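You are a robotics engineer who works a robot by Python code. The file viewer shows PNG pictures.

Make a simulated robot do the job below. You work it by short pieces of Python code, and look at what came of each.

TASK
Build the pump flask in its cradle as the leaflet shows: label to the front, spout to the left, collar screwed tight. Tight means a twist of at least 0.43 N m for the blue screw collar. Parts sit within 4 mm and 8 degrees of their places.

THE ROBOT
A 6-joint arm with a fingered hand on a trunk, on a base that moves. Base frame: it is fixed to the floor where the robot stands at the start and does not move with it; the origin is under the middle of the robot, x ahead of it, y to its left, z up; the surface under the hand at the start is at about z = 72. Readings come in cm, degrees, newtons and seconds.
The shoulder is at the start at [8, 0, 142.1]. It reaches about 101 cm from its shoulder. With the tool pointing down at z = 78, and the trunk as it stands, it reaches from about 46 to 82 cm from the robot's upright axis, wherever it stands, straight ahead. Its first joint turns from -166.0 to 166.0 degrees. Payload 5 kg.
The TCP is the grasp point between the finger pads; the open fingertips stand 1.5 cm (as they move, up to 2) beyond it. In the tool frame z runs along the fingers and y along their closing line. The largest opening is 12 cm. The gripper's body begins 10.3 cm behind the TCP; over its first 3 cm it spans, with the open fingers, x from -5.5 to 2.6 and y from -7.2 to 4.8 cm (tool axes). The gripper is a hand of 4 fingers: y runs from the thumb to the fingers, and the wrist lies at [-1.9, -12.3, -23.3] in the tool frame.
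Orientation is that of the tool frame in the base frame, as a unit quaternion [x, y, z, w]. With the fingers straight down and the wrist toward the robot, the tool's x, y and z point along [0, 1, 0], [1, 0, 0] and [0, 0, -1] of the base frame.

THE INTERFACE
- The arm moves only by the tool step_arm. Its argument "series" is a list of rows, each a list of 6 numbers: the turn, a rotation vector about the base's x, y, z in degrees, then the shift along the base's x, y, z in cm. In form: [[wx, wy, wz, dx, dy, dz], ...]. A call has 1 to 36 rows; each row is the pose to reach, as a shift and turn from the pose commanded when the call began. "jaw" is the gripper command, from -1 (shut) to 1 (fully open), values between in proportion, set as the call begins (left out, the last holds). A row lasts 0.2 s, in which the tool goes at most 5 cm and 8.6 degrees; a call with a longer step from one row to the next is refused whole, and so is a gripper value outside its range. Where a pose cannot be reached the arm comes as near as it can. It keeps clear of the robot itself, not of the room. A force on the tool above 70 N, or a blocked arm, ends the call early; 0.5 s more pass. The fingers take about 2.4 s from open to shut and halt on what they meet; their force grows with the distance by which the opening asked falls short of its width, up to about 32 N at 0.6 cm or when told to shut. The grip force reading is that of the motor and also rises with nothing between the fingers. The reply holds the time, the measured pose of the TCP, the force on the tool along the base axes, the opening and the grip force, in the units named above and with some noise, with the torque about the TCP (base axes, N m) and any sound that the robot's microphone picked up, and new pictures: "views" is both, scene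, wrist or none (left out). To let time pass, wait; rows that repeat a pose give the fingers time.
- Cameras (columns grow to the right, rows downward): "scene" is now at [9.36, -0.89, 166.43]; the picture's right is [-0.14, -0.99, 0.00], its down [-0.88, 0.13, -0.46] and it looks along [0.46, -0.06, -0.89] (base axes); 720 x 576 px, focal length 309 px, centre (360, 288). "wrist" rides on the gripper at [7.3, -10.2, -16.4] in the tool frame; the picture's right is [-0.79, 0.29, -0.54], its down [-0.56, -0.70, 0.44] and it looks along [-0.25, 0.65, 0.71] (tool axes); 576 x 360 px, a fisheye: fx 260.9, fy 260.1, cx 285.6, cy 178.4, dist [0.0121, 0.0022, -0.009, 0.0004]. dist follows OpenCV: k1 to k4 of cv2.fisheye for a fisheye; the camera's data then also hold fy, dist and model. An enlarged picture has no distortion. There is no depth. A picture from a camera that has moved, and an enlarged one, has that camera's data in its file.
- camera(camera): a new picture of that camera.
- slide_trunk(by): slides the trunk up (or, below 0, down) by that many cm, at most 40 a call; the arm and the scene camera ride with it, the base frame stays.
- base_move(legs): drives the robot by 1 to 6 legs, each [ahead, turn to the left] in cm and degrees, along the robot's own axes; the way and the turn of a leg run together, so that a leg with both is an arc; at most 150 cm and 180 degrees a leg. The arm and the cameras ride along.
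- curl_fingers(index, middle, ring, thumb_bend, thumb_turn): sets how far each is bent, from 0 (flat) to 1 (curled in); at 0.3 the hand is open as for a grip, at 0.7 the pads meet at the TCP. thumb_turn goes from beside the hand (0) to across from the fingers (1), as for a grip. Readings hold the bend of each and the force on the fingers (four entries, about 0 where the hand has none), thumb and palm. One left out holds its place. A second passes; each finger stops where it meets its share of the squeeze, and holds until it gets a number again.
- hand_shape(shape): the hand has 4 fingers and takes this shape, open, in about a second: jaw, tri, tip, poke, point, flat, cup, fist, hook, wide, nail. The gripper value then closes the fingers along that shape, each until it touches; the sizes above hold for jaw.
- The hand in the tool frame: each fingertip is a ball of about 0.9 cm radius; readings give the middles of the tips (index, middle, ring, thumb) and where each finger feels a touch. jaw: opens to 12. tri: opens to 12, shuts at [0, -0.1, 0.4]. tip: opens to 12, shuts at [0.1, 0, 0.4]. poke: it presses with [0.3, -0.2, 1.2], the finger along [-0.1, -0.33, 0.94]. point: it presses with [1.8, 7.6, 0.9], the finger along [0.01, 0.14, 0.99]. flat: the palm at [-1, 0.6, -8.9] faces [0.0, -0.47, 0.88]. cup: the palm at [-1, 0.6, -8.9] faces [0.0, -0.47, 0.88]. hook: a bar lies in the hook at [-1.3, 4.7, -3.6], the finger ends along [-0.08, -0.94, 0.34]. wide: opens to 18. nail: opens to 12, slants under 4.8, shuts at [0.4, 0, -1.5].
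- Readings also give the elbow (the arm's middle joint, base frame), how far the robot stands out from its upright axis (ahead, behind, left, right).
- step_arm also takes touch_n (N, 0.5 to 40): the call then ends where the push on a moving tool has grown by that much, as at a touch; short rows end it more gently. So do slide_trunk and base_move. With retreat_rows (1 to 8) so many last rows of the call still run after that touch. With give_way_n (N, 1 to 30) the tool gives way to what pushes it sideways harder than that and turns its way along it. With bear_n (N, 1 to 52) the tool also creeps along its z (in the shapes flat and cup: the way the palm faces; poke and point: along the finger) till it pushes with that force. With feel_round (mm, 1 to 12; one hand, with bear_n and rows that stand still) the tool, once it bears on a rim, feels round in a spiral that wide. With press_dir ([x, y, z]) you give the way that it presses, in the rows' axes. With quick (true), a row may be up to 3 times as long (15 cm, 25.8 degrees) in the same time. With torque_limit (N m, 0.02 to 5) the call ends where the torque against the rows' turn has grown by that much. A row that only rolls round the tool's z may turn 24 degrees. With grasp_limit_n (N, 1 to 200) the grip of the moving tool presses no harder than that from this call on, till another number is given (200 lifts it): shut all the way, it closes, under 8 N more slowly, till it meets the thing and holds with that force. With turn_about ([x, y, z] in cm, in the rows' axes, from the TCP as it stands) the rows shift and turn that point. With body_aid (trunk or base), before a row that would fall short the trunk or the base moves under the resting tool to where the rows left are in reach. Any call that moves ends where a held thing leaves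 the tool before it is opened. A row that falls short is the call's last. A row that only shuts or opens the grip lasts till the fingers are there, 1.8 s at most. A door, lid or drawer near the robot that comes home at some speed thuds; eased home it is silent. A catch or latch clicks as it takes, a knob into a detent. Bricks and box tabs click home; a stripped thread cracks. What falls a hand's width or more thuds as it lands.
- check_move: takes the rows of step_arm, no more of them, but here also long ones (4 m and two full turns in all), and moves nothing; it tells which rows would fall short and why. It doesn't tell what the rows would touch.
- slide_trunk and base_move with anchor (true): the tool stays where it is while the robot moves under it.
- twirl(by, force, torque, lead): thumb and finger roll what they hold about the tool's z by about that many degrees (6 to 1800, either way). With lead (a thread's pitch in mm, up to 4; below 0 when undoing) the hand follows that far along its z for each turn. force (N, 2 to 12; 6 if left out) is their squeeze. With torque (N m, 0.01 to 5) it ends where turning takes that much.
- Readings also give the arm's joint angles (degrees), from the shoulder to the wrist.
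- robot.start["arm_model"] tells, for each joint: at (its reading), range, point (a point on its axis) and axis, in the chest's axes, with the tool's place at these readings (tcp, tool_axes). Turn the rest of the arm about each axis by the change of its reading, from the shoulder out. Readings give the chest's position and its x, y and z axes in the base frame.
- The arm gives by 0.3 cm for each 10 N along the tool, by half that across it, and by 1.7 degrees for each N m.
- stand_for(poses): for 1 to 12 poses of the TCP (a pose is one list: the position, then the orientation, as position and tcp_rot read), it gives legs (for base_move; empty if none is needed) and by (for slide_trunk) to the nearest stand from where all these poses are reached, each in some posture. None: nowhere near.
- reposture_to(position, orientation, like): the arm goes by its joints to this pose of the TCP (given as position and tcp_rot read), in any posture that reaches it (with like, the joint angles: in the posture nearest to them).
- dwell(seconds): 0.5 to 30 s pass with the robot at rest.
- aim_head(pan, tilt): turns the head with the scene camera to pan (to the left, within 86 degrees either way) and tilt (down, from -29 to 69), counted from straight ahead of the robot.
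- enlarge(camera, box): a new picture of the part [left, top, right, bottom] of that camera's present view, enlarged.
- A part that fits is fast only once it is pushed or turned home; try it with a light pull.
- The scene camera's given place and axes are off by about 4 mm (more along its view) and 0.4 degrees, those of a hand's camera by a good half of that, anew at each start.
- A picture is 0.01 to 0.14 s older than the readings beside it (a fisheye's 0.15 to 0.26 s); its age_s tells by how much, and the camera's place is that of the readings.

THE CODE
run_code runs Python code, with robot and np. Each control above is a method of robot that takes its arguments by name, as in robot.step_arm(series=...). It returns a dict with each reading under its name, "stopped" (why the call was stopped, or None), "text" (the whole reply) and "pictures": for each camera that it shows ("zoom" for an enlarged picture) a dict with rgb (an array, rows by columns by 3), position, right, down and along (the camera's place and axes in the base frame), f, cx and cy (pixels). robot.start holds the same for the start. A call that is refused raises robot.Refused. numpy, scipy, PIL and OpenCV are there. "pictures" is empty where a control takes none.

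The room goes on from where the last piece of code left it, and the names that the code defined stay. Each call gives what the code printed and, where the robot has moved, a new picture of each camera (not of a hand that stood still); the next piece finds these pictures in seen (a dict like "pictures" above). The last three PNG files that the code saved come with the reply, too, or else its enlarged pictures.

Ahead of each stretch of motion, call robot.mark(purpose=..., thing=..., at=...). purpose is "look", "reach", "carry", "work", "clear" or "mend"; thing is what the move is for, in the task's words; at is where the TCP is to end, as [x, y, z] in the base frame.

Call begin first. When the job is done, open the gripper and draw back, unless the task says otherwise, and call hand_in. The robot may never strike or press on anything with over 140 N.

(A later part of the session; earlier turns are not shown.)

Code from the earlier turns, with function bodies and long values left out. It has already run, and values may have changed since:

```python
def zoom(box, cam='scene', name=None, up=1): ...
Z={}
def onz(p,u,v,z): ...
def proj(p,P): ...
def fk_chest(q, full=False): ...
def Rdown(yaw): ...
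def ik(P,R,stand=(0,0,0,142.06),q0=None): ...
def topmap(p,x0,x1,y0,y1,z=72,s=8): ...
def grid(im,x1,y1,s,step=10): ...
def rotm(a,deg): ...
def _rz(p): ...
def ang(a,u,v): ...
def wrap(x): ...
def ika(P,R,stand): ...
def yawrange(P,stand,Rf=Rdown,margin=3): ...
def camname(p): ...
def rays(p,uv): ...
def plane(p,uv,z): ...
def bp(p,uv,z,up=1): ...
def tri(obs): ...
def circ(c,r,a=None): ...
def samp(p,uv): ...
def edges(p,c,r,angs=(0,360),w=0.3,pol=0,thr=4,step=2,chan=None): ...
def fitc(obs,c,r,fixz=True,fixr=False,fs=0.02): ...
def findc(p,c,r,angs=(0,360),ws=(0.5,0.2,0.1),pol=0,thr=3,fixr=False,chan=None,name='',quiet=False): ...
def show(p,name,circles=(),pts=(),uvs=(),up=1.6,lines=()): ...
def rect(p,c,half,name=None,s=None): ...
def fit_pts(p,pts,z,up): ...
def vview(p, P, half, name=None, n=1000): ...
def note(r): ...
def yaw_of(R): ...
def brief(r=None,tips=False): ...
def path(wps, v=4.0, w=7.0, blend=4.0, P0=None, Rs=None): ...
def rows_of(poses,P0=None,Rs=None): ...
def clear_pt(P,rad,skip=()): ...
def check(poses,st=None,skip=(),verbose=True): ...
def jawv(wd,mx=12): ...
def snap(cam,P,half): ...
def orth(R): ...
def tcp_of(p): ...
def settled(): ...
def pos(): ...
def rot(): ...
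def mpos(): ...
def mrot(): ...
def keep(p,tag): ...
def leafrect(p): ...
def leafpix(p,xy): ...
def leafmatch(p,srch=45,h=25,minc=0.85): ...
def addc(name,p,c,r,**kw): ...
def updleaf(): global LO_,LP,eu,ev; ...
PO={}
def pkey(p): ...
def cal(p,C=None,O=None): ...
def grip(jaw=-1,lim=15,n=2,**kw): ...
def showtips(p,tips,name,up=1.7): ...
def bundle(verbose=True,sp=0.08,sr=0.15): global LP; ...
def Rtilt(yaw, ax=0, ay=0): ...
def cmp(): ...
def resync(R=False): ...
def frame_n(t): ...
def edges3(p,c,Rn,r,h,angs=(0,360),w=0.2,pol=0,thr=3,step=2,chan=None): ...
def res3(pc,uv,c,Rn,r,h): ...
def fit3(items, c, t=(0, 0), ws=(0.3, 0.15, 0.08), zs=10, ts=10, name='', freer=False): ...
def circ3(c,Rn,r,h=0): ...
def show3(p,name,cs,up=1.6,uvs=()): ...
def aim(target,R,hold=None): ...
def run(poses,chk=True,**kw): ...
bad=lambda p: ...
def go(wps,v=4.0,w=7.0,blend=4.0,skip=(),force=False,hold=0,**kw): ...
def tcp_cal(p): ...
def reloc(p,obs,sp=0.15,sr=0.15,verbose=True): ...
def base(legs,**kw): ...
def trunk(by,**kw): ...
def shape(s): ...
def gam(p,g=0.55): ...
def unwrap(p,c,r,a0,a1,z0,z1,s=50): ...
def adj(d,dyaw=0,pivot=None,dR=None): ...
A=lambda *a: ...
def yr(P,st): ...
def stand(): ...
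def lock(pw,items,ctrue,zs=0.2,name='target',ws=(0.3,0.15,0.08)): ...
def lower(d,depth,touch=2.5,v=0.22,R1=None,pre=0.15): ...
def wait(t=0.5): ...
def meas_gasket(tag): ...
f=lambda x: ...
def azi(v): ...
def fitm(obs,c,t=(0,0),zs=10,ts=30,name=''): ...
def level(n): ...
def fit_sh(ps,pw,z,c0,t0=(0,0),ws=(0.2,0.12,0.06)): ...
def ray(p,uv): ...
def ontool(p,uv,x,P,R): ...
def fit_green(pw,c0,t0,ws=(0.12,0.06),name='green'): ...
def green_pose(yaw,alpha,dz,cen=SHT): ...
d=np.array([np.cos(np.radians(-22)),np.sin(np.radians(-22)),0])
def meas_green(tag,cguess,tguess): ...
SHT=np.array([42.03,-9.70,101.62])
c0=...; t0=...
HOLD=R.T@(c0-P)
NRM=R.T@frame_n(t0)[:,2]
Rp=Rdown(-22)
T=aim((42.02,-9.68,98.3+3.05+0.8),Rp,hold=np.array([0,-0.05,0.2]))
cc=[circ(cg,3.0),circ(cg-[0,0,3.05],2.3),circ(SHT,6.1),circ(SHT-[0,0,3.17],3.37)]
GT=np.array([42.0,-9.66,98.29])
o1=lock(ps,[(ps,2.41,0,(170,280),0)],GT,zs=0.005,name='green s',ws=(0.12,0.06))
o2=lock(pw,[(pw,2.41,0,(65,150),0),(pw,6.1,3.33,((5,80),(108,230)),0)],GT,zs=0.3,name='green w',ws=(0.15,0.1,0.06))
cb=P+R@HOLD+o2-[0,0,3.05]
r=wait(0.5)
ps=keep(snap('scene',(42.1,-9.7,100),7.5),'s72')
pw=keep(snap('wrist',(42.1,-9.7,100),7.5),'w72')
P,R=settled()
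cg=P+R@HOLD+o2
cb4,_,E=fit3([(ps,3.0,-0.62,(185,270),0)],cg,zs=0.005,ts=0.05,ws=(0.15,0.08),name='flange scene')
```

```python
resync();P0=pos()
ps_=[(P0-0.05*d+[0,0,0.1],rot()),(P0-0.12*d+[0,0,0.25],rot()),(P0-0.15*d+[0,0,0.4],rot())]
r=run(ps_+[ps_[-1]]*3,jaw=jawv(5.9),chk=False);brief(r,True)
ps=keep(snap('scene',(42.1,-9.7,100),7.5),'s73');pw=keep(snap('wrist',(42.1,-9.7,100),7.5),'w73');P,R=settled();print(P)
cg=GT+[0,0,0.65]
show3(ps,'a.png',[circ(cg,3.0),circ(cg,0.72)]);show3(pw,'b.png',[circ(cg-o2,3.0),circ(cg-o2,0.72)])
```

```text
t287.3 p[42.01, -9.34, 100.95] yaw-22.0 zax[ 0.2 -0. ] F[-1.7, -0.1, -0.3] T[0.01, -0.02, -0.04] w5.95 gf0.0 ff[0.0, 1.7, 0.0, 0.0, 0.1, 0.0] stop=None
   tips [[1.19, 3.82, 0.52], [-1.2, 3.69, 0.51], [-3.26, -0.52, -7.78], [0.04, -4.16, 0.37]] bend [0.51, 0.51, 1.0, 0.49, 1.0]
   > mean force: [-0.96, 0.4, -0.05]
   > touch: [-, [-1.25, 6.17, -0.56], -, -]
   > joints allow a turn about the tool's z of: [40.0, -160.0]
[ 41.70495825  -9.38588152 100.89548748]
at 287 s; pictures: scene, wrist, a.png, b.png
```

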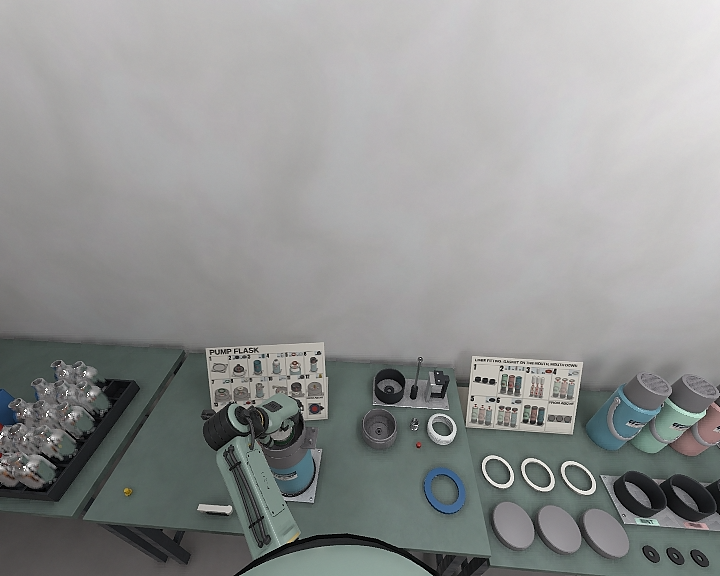

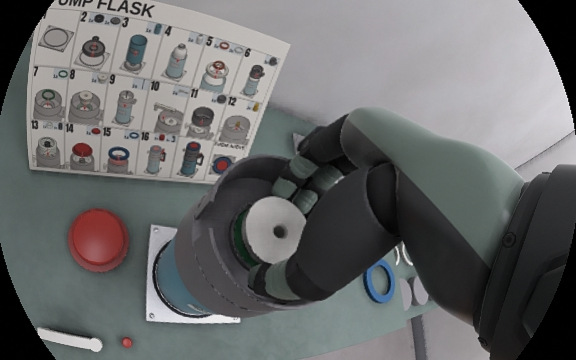

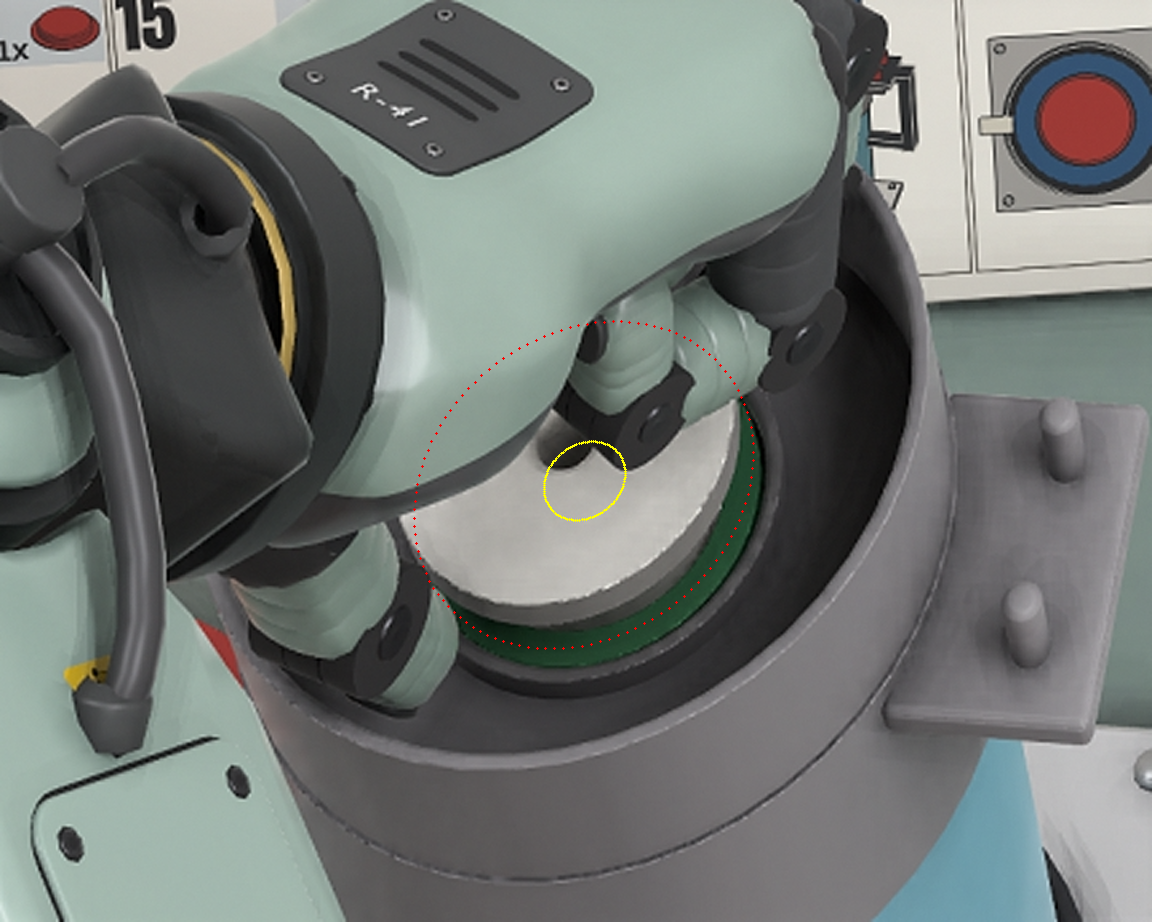

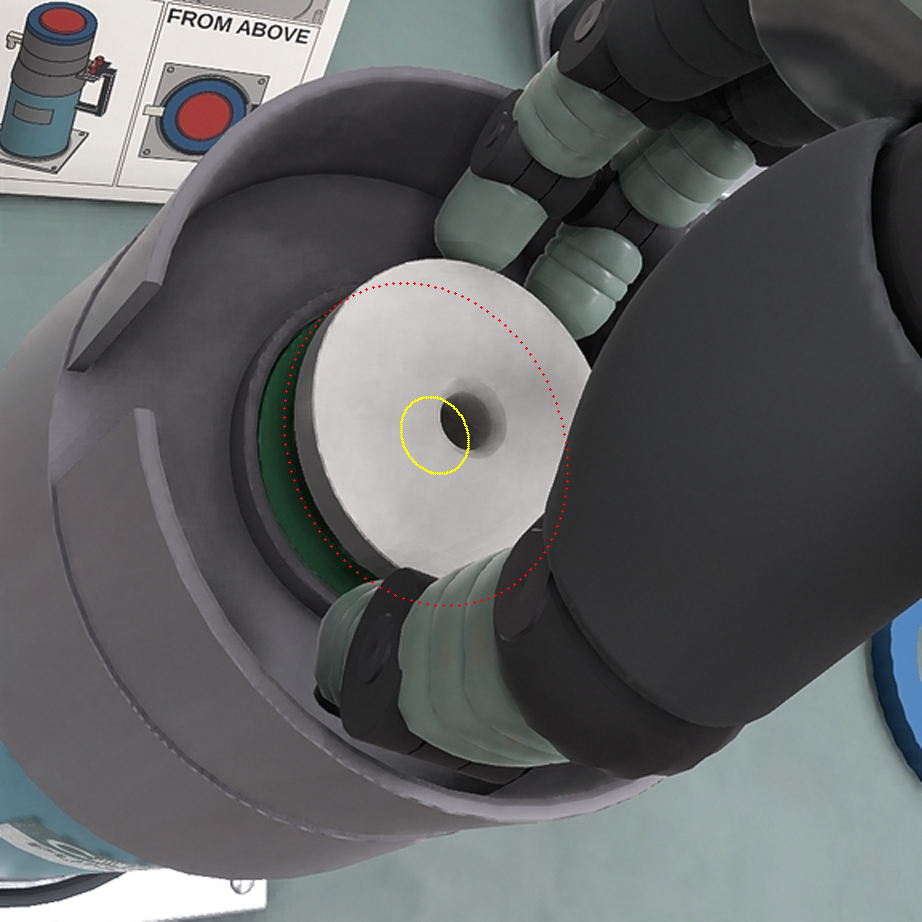

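```python
PO.clear()
for z in (96.65,96.9):
    fit3([(Z['s69'],2.35,0,(-10,110),0)],np.r_[42.1,-9.65,z],zs=0.005,ts=0.05,name='gasket lip s69 z%.2f'%z,ws=(0.2,0.1,0.05))
cS,RS,E=fit3([(Z['w67'],3.37,0,((0,160),(200,215)),0),(Z['w67'],2.41,-0.17,((0,165),(205,290)),0)],(42.06,-9.6,98.17),ws=(0.1,0.06),zs=10,ts=0.05,name='rim w67')
o=np.array([42.01,-9.68,98.45])-cS;PO[pkey(Z['w67'])]=np.r_[o,0,0,0]
cg,_,E=fit3([(Z['s69'],2.35,0,(-10,110),0),(Z['w67'],2.35,0,((-130,-75),(-5,25)),0)],np.r_[42.1,-9.65,96.8],zs=10,ts=0.05,name='gasket lip both',ws=(0.15,0.1,0.05))
show3(Z['w67'],'a.png',[circ(cg,2.35)]);show3(Z['s69'],'b.png',[circ(cg,2.35)]);PO.clear()
cb4,Rb4,E=fit3([(ps,3.0,-0.62,(170,270),0),(pw,3.0,0,(-40,50),0),(pw,3.0,-0.62,(65,140),0)],(41.97,-9.6,100.5),zs=1,ts=10,ws=(0.12,0.06),name='flange')
```

```text
gasket lip s69 z96.65 c [42.293 -9.686 96.65 ] tilt(rx,ry) [0. 0.] dr -0.0 n 60 [60] rms 0.004
gasket lip s69 z96.90 c [42.172 -9.768 96.9  ] tilt(rx,ry) [0. 0.] dr -0.0 n 60 [60] rms 0.005
rim w67 c [42.046 -9.594 98.185] tilt(rx,ry) [-0.    0.01] dr -0.0 n 201 [84, 120] rms 0.014
gasket lip both c [42.161 -9.78  96.93 ] tilt(rx,ry) [0. 0.] dr 0.0 n 100 [60, 40] rms 0.006
flange c [ 41.879  -9.547 100.614] tilt(rx,ry) [4.39 2.48] dr 0.0 n 128 [50, 45, 38] rms 0.016
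at 287 s; pictures: a.png, b.png
```

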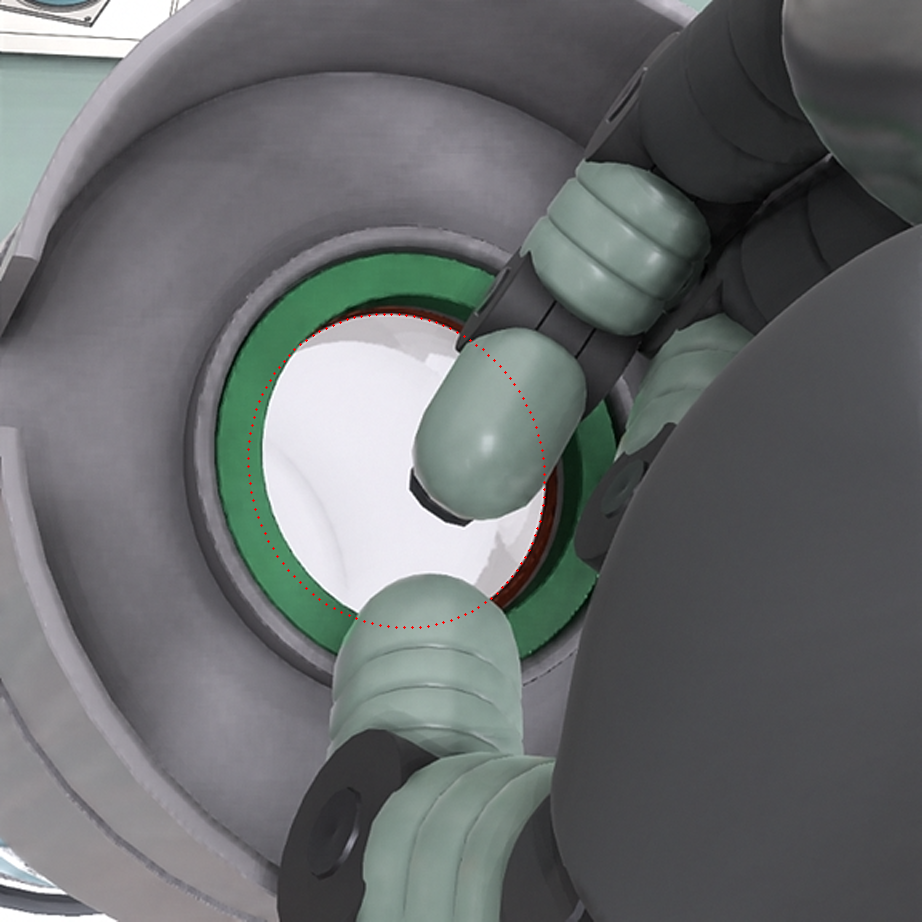

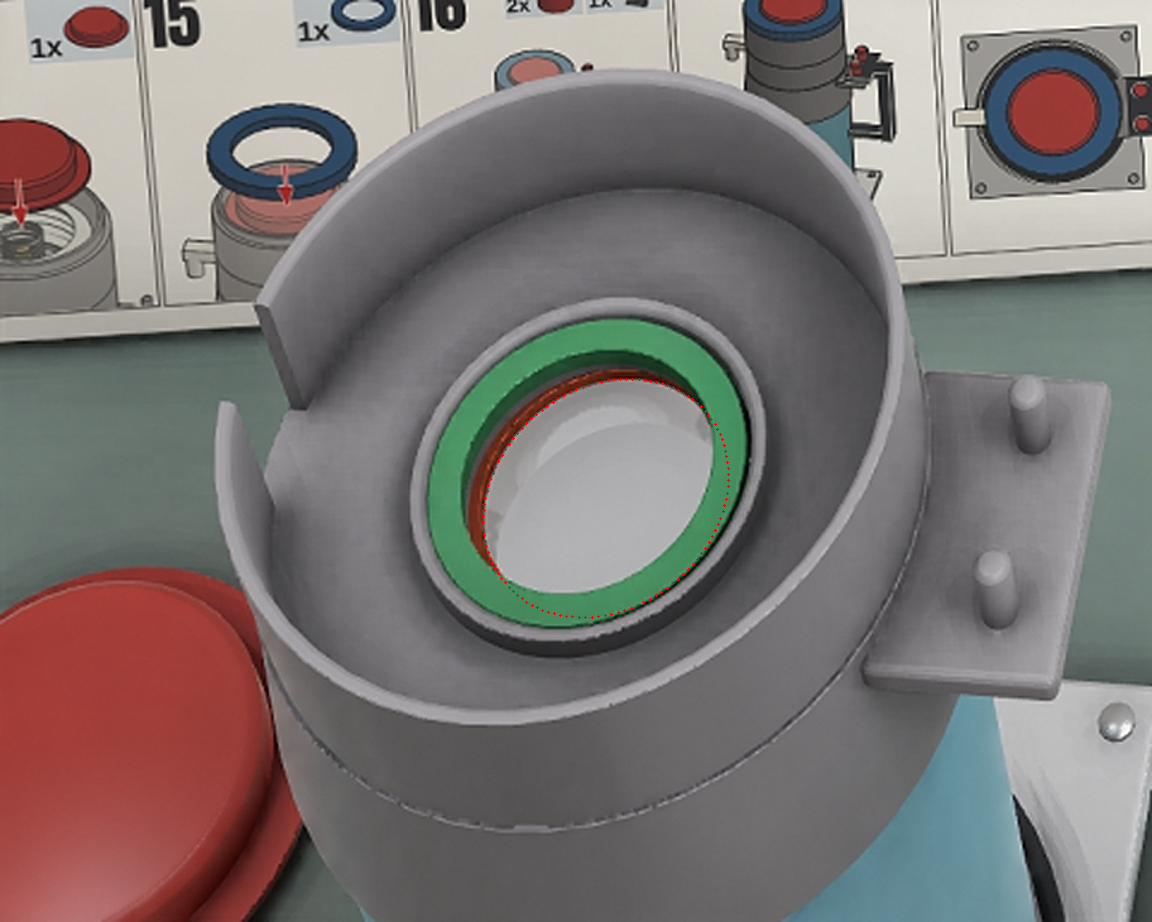

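```python
robot.mark(purpose='mend',thing='white plug',at=[42.05,-9.65,100.1])
resync();Pc=pos()
ps_=[(Pc+[0,0,-0.1],rot()),(Pc+[0.05,-0.03,-0.2],rot()),(Pc+[0.08,-0.05,-0.28],rot())]
r=run(ps_+[ps_[-1]]*2,jaw=-1,grasp_limit_n=8,chk=False);brief(r,True)
resync();P,R=settled()
e=np.array([np.cos(np.radians(-40)),np.sin(np.radians(-40)),0]);axl=np.cross([0,0,1],e)
P1,R1=adj([0,0,0.2]+0.05*e,pivot=P+R@HOLD,dR=rotm(axl,-3.5))
ps_=path([(pos()+[0,0,0.2],None),(P1,R1)],v=0.15,w=1.2,blend=0.1)
r=run(ps_+[ps_[-1]]*3,chk=False);brief(r,True)
ps=keep(snap('scene',(42.1,-9.7,100),7.5),'s74');pw=keep(snap('wrist',(42.1,-9.7,100),7.5),'w74');P,R=settled();PO.clear()
o1=lock(ps,[(ps,6.1,3.33,(180,330),0)],GT+[0.02,-0.03,0],zs=0.005,name='wall s',ws=(0.12,0.06))
o2=lock(pw,[(pw,6.1,3.33,((5,80),(108,230)),0),(pw,3.37,0.17,(60,140),0)],GT+[0.02,-0.03,0],zs=0.3,name='wall w',ws=(0.15,0.1,0.06));print(o1,o2)
n=R@NRM;t0=np.degrees([-n[1],n[0]]);print('hand says',P+o2+R@HOLD,t0,'bottom',P+o2+R@HOLD-3.05*n)
cb4,Rb4,E=fit3([(ps,3.0,-0.62,(170,270),0),(pw,3.0,0,(-40,50),0),(pw,3.0,-0.62,(65,140),0)],P+o2+R@HOLD,t=t0,zs=1,ts=1,ws=(0.12,0.06),name='flange');print('bottom',cb4-3.05*Rb4[:,2])
show3(ps,'a.png',[circ3(cb4,Rb4,3.0)]);show3(pw,'b.png',[circ3(cb4,Rb4,3.0),circ3(cb4,Rb4,0.72)]);PO.clear()
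```

```text
t289.0 p[42.12, -9.41, 100.75] yaw-22.0 zax[ 0.3 -0.1] F[-0.6, 0.6, 1.2] T[0.0, -0.03, -0.01] w5.18 gf8.4 ff[3.6, 5.2, 0.0, 0.1, 7.6, 0.1] stop=None
   tips [[1.09, 3.43, 0.45], [-1.18, 3.37, 0.49], [-3.35, -0.61, -7.56], [0.14, -3.73, 0.34]] bend [0.53, 0.53, 1.0, 0.52, 1.0]
   > mean force: [-0.59, -0.08, 1.4]
   > touch: [[0.84, 2.77, 0.42], [-0.95, 2.66, 0.51], -, [0.07, -2.97, 0.37]]
   > joints allow a turn about the tool's z of: [40.0, -160.0]
t291.1 p[42.1, -9.67, 100.95] yaw-22.0 zax[ 2.8 -2. ] F[0.4, 0.2, -0.4] T[0.02, 0.02, 0.02] w5.18 gf8.1 ff[3.7, 3.9, 0.0, 0.1, 7.6, 0.0] stop=None
   tips [[1.09, 3.43, 0.45], [-1.18, 3.37, 0.49], [-3.32, -0.62, -7.64], [0.14, -3.73, 0.34]] bend [0.53, 0.53, 1.0, 0.52, 1.0]
   > mean force: [0.03, -0.2, -0.53]
   > touch: [[0.85, 2.79, 0.5], [-0.9, 2.72, 0.52], -, [0.1, -3.02, 0.32]]
   > joints allow a turn about the tool's z of: [40.0, -160.0]
wall s c [42.05  -9.669 98.29 ] tilt(rx,ry) [0. 0.] dr -0.0 n 71 [71] rms 0.007
wall w c [42.009 -9.643 98.271] tilt(rx,ry) [-0.01  0.  ] dr -0.0 n 95 [64, 40] rms 0.021
[-3.03309458e-02 -2.11263974e-02  1.33609695e-05] [ 0.01105748 -0.04729538  0.01905953]
hand says [ 41.90338767  -9.60215442 100.83728236] [-1.77049573 -2.71929233] bottom [42.04814252 -9.69640241 97.79217754]
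flange c [ 41.886  -9.554 101.048] tilt(rx,ry) [-2.03 -0.5 ] dr -0.0 n 79 [36, 11, 38] rms 0.008
bottom [41.91214012 -9.66188497 97.99963937]
at 291 s; pictures: scene, wrist, a.png, b.png
```

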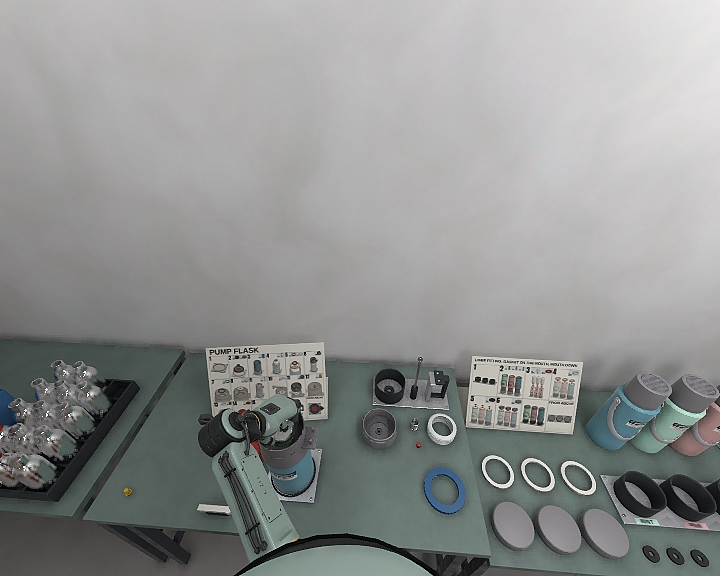

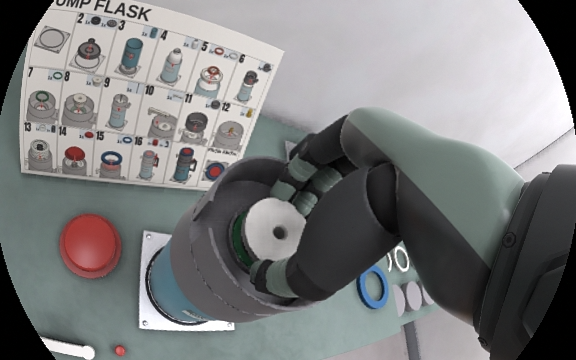

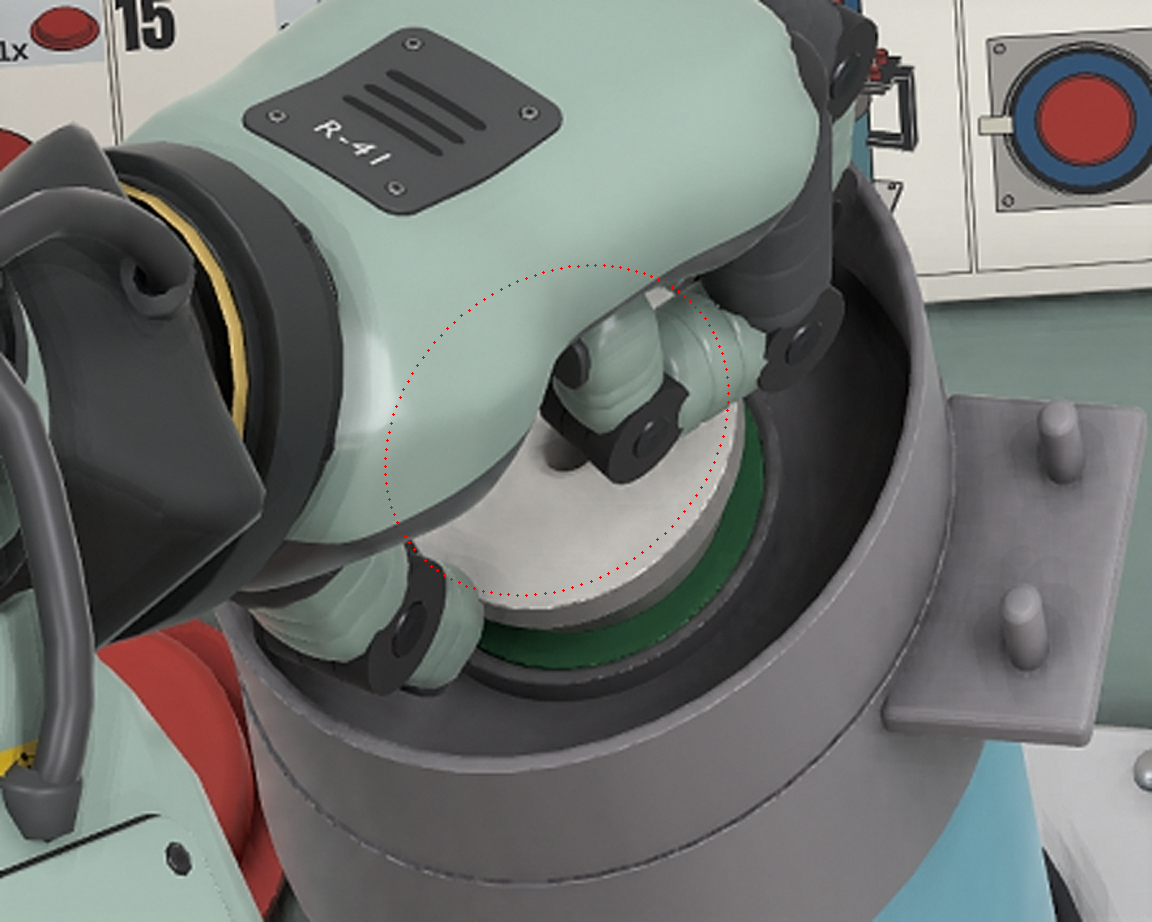

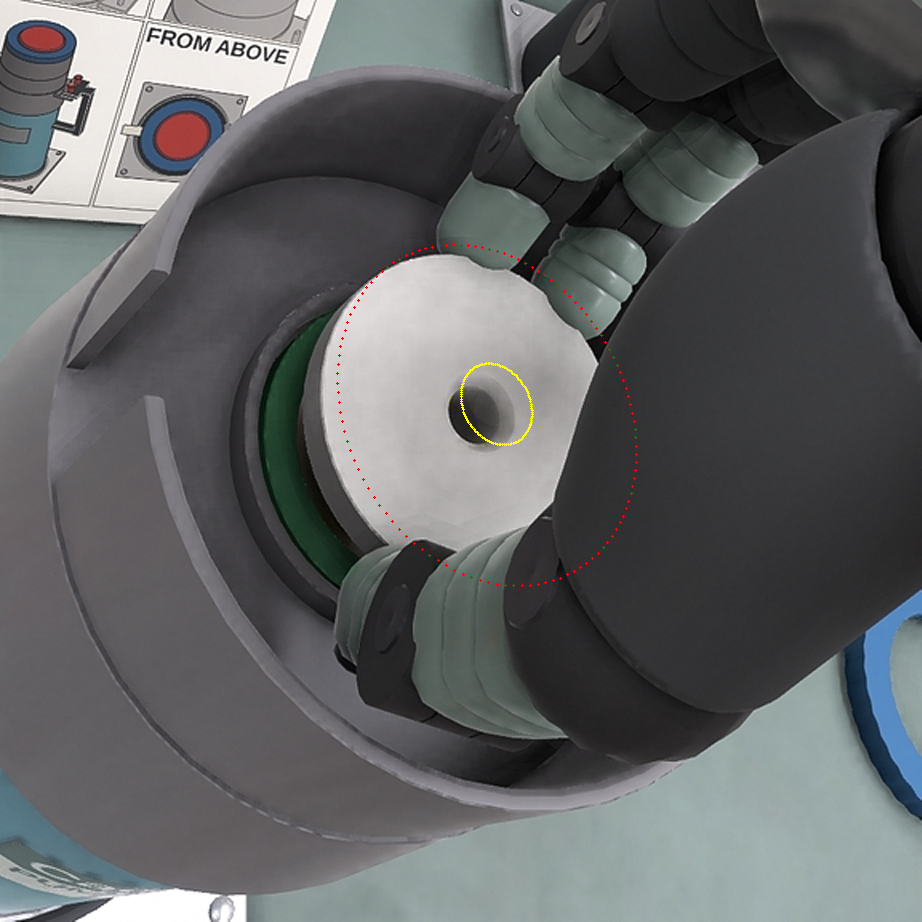

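```python
PO[pkey(ps)]=np.r_[o1,0,0,0];PO[pkey(pw)]=np.r_[o2,0,0,0]
c0,t1=fitm([(pw,3.0,0,[(440,254),(380,270),(340,305),(322,380),(335,460),(385,540),(520,274),(595,358)]),(ps,3.0,0,[(530,609),(620,585),(700,510),(735,440),(440,570)]),(pw,3.0,-0.62,[(303,400),(318,490),(355,555)]),(ps,3.0,-0.62,[(540,630),(640,600),(715,520)])],(41.95,-9.65,100.55),t=t0,ts=3)
Rb=frame_n(t1);print('bottom',c0-3.05*Rb[:,2],'tool',R.T@(c0-P-o2))
show3(ps,'a.png',[circ3(c0,Rb,3.0)]);show3(pw,'b.png',[circ3(c0,Rb,3.0),circ3(c0,Rb,0.72)]);PO.clear()
```

```text
c [ 42.04  -9.61 100.35] tilt [-3.89 -2.62] rms 0.067
bottom [42.17868784 -9.81812152 97.30679316] tool [0.02430276 0.17978249 0.58913481]
at 291 s; pictures: a.png, b.png
```

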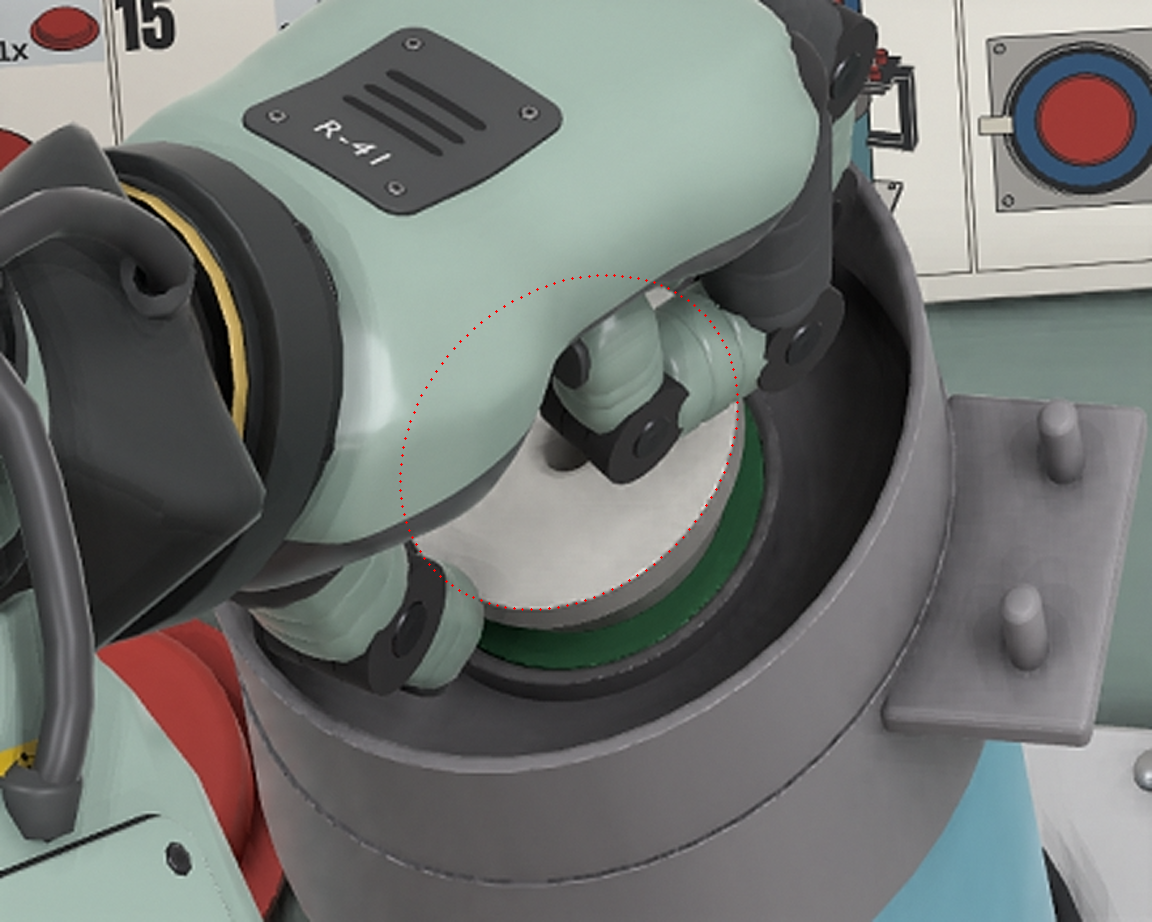

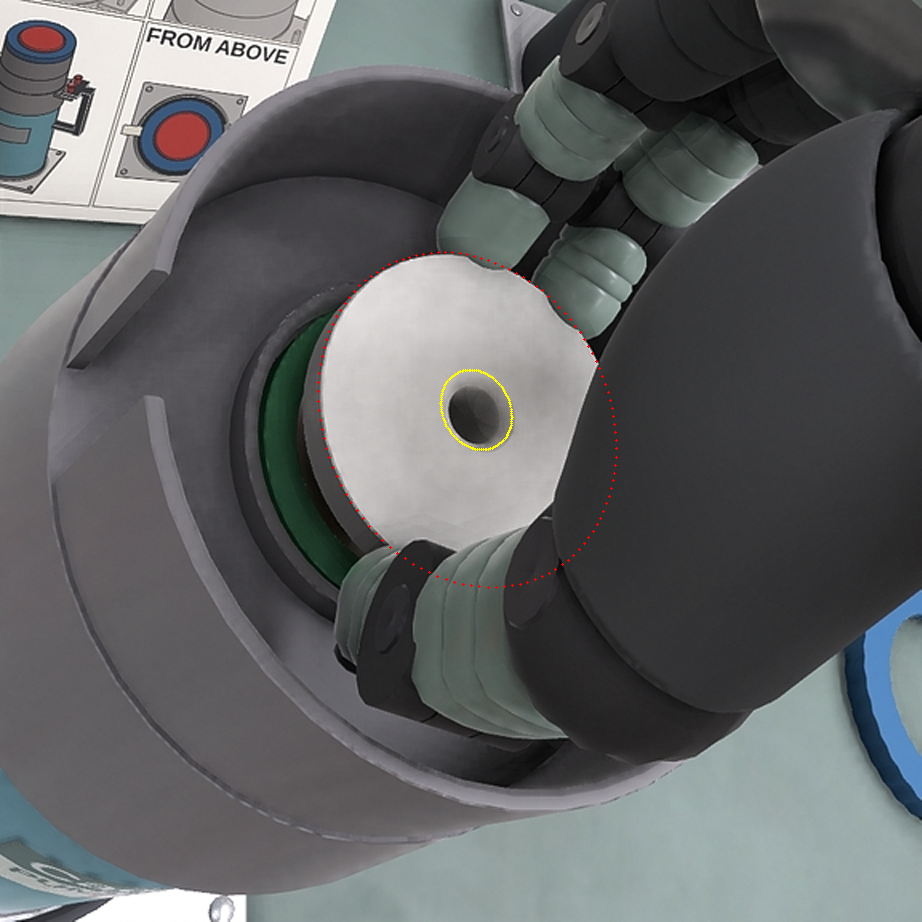

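```python
resync();P0=pos()
r=run(path([(P0+[0,0,-1.0],None)],v=0.13),touch_n=2.2,chk=False);brief(r,True);print(pos()-P0)
r=wait(0.5)
ps=keep(snap('scene',(42.1,-9.7,100),7.5),'s75');pw=keep(snap('wrist',(42.1,-9.7,100),7.5),'w75');P,R=settled()
cq=c0+(P-tcp_of(Z['w74'])[0]);print(cq)
show3(ps,'a.png',[circ3(cq-o1,Rb,3.0)]);show3(pw,'b.png',[circ3(cq-o2,Rb,3.0),circ3(cq-o2,Rb,0.72)])
```

```text
t293.9 p[42.08, -9.47, 99.95] yaw-22.1 zax[ 2.8 -2. ] F[-1.2, 0.4, 0.7] T[-0.05, -0.07, -0.05] w5.14 gf8.2 ff[3.5, 5.9, 0.0, 0.0, 7.7, 0.1] stop=stopped in row 10: the force on the tool changed by as much as was asked; the commanded pose now lies on the row's line, as far along as the tool got
   tips [[1.09, 3.43, 0.45], [-1.18, 3.37, 0.49], [-3.32, -0.62, -7.64], [0.14, -3.73, 0.34]] bend [0.53, 0.54, 1.0, 0.52, 1.0]
   > touch: [[0.82, 2.76, 0.46], [-0.86, 2.67, 0.49], -, [0.1, -2.97, 0.24]]
   > joints allow a turn about the tool's z of: [50.0, -160.0]
   > stopped in row 10: the force on the tool changed by as much as was asked; the commanded pose now lies on the row's line, as far along as the tool got
[ 0.11690232 -0.10649924 -1.03298258]
t294.4 p[42.09, -9.48, 99.96] yaw-22.1 zax[ 2.8 -2. ] F[-1.1, 0.8, 0.6] T[0.0, -0.08, -0.03] w5.13 gf7.1 ff[3.7, 5.5, 0.0, 0.0, 7.7, 0.1] stop=None
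   > mean force: [-0.73, 0.9, 0.27]
   > touch: [[0.82, 2.77, 0.49], [-0.85, 2.7, 0.51], -, [0.06, -3.12, 0.28]]
[42.1614914  -9.71461763 99.31934093]
at 294 s; pictures: scene, wrist, a.png, b.png
```

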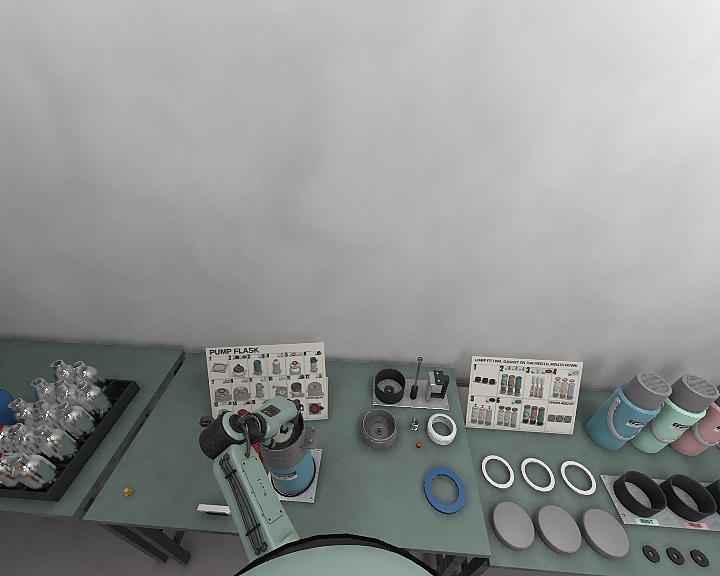

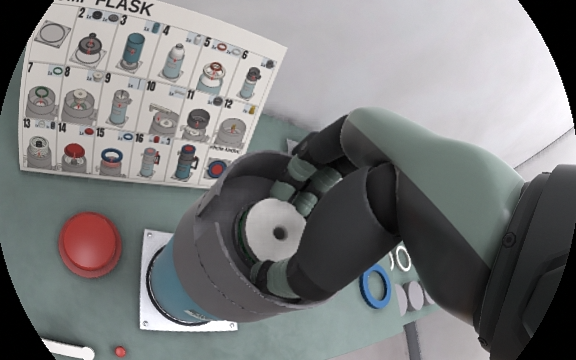

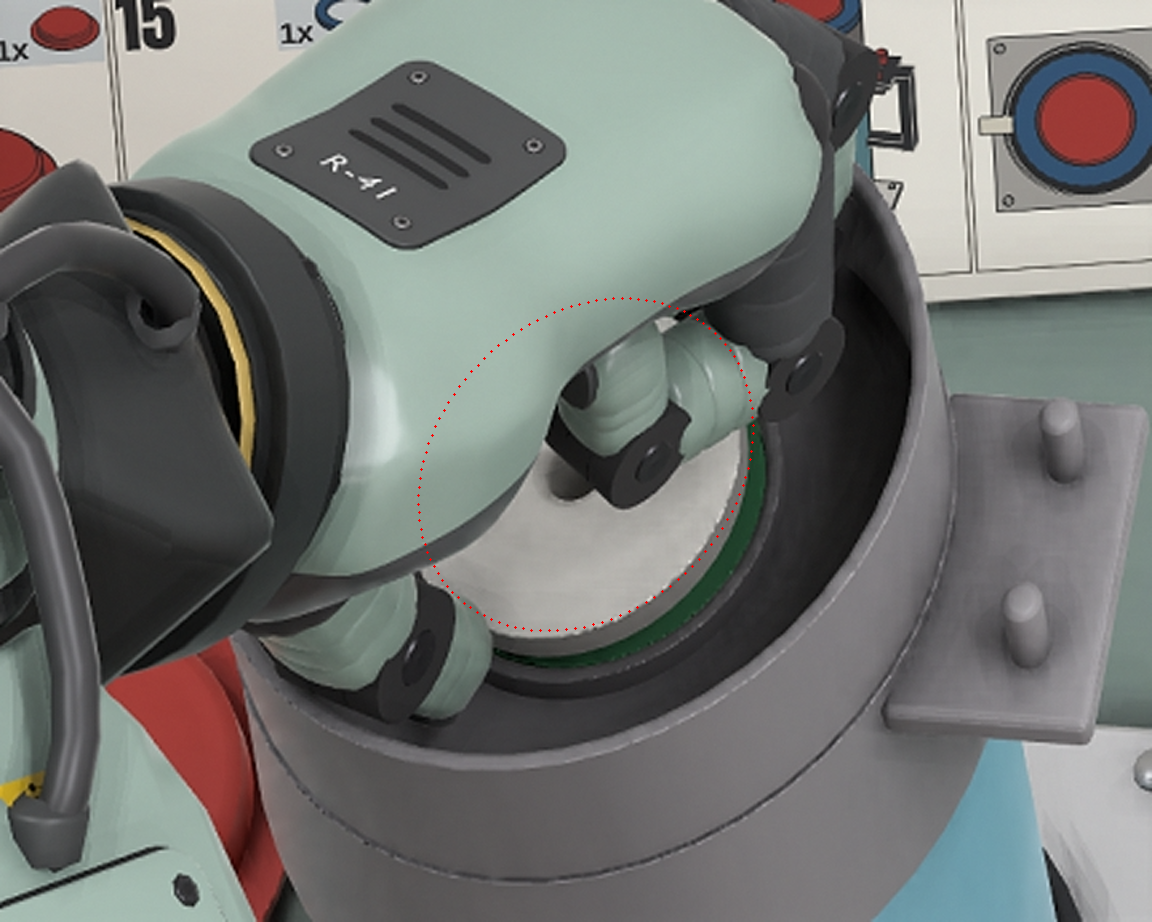

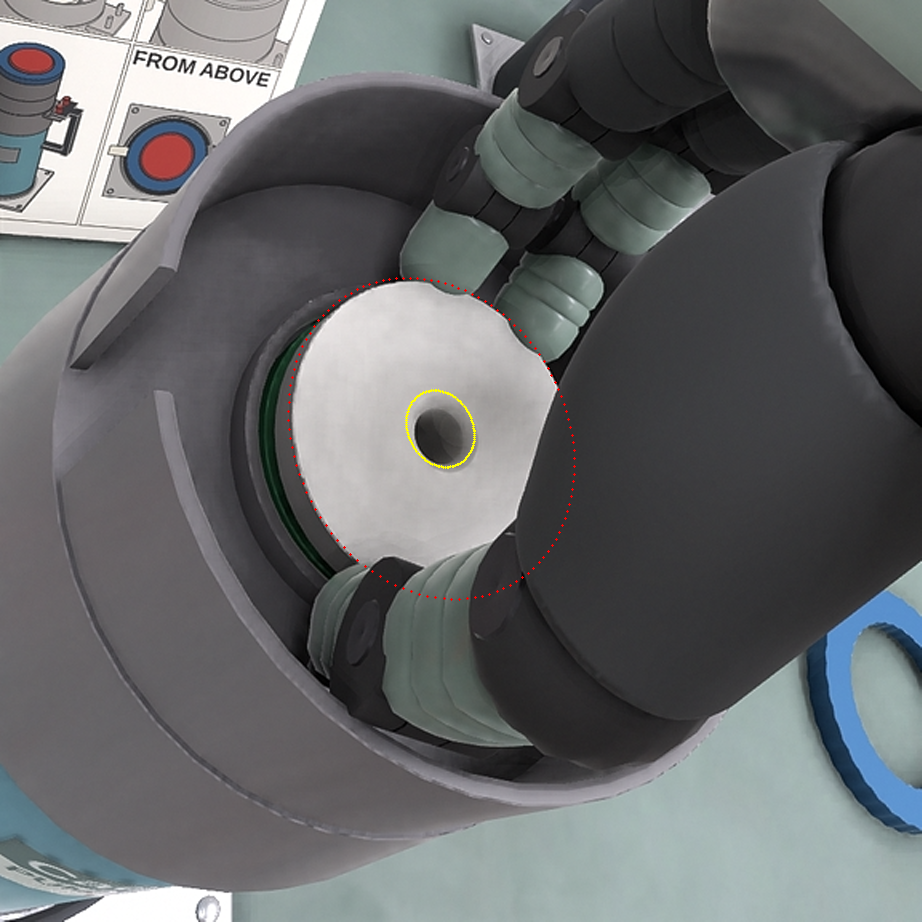

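```python
resync();P0=pos();R0_=rot()
ps_=[(P0,R0_),(P0-0.05*d+[0,0,0.2],R0_),(P0-0.1*d+[0,0,0.7],R0_),(P0-0.1*d+[0,0,1.3],R0_),(P0-0.1*d+[0,0,1.7],R0_)]
r=run(ps_,jaw=jawv(5.75),chk=False);brief(r,True)
robot.mark(purpose='work',thing='white plug',at=[42.0,-9.7,100.4])
Rp=Rdown(-22);T=np.array([42.03,-9.69,101.6])
ps_=path([(T,Rp)],v=0.5,w=1.5)
r=run(ps_+[ps_[-1]]*2,jaw=jawv(1.8),grasp_limit_n=200,chk=False);brief(r,True)
ps=keep(snap('scene',(42.1,-9.7,100),7.5),'s76');pw=keep(snap('wrist',(42.1,-9.7,100),7.5),'w76')
cq=GT+[0.03,-0.03,0.65]
show3(ps,'a.png',[circ(cq,3.0)]);show3(pw,'b.png',[circ(cq-o2,3.0),circ(cq-o2,0.72)])
```

```text
t296.5 p[42.15, -9.55, 101.63] yaw-22.0 zax[ 2.8 -1.9] F[-0.6, 0.5, -0.1] T[-0.01, 0.0, 0.02] w5.84 gf0.1 ff[0.0, 0.1, 0.1, 0.0, 0.1, 0.0] stop=None
   tips [[1.2, 3.71, 0.53], [-1.27, 3.74, 0.45], [-3.32, -0.88, -6.93], [-0.05, -3.99, 0.36]] bend [0.51, 0.51, 0.97, 0.51, 1.0]
   > joints allow a turn about the tool's z of: [40.0, -160.0]
t298.1 p[42.18, -9.58, 101.66] yaw-22.0 zax[ 0.2 -0.3] F[0.0, 0.4, 0.3] T[-0.05, 0.0, 0.03] w1.77 gf0.1 ff[0.1, 0.0, 0.1, 0.0, 0.1, 0.0] stop=None
   tips [[1.11, 1.77, 0.52], [-1.11, 1.85, 0.4], [-3.31, -0.82, -6.58], [0.04, -1.81, 0.3]] bend [0.64, 0.64, 0.95, 0.64, 1.0]
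   > mean force: [-0.4, -0.28, -0.21]
   > joints allow a turn about the tool's z of: [40.0, -150.0]
at 298 s; pictures: scene, wrist, a.png, b.png
```

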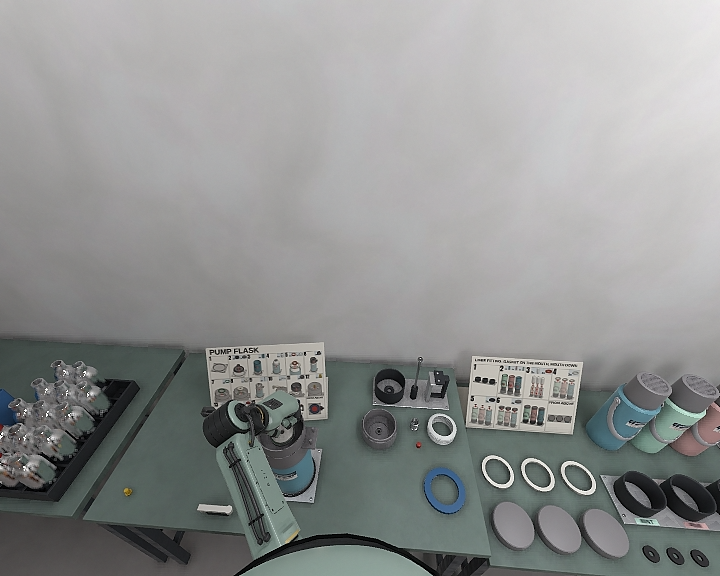

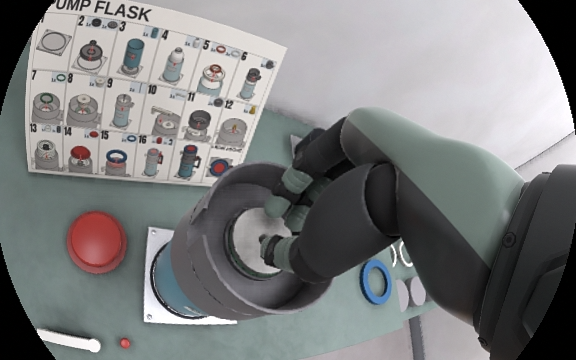

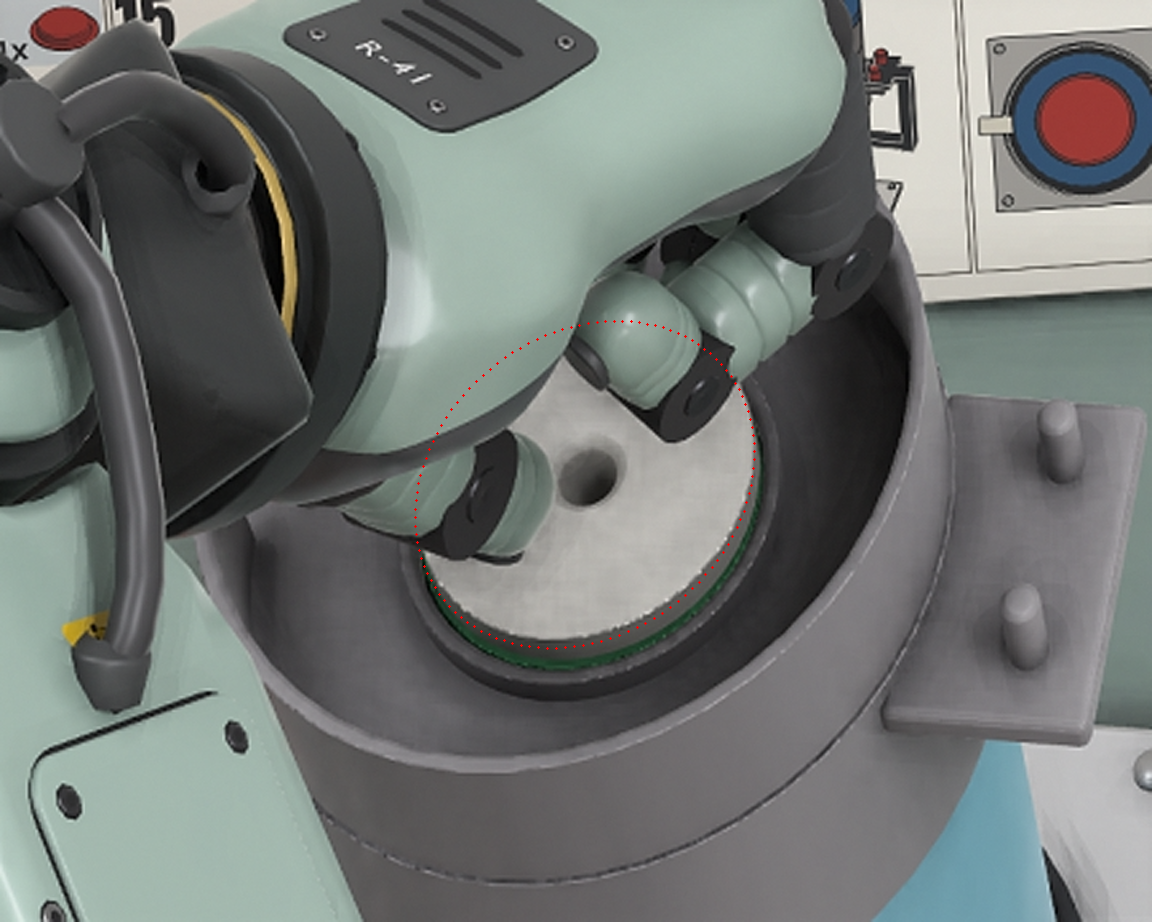

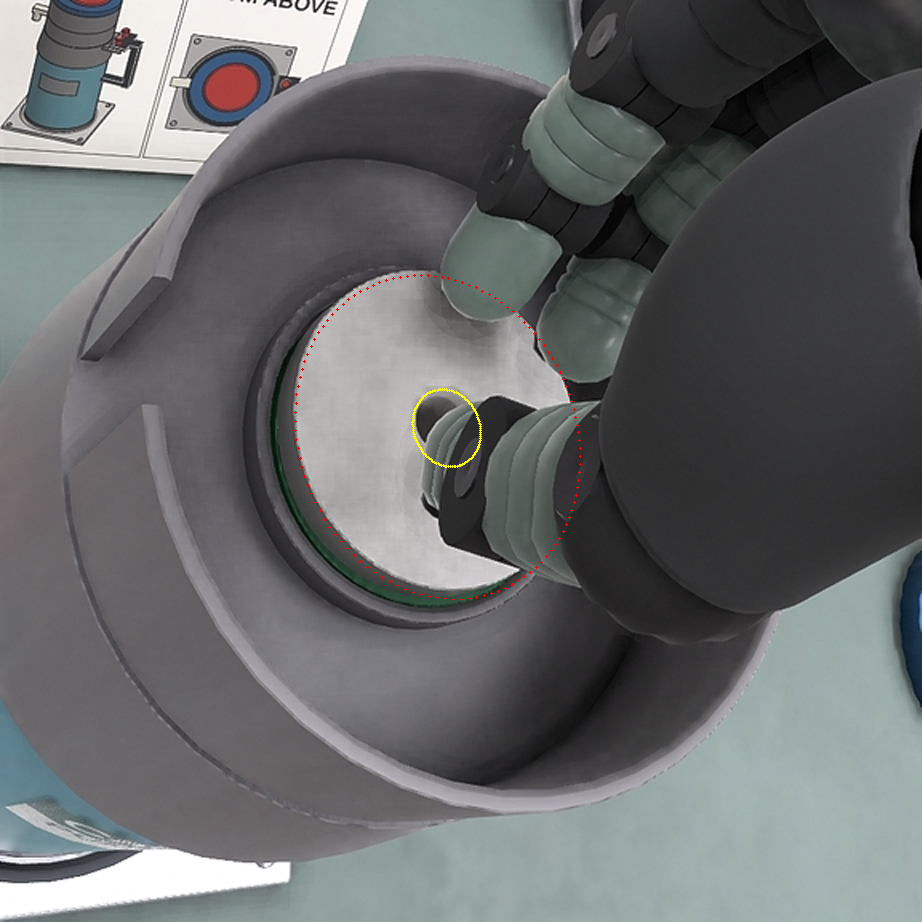

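```python
resync()
r=lower((0,0,0),1.9,touch=10,v=0.2,pre=0.6)
r=wait(0.5)
ps=keep(snap('scene',(42.1,-9.7,100),7.5),'s77');pw=keep(snap('wrist',(42.1,-9.7,100),7.5),'w77')
show3(ps,'a.png',[circ(cq,3.0)]);show3(pw,'b.png',[circ(cq-o2,3.0),circ(cq-o2,0.72)])
```

```text
t300.9 p[42.33, -9.53, 100.43] yaw-22.0 zax[0.3 0.1] F[0.9, 1.2, 0.9] T[0.07, 0.01, 0.0] w1.85 gf0.0 ff[0.0, 0.1, 0.1, 0.1, 1.2, 0.1] stop=stopped in row 11: the force on the tool changed by as much as was asked; the commanded pose now lies on the row's line, as far along as the tool got
   tips [[1.18, 1.79, 0.44], [-1.11, 1.85, 0.4], [-3.31, -0.82, -6.58], [0.04, -1.81, 0.3]] bend [0.64, 0.64, 0.95, 0.64, 1.0]
   > touch: [-, -, -, [0.49, -2.33, 1.46]]
   > joints allow a turn about the tool's z of: [40.0, -160.0]
   > stopped in row 11: the force on the tool changed by as much as was asked; the commanded pose now lies on the row's line, as far along as the tool got
   went [ 0.01  0.23 -1.21]
t301.4 p[42.33, -9.53, 100.44] yaw-22.0 zax[0.3 0.1] F[0.8, -0.1, 3.6] T[0.07, 0.02, -0.02] w1.77 gf0.1 ff[0.1, 0.0, 0.0, 0.0, 3.2, 0.0] stop=None
   > mean force: [0.2, -0.23, 2.52]
   > touch: [-, -, -, [0.48, -2.3, 1.55]]
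at 301 s; pictures: scene, wrist, a.png, b.png
```

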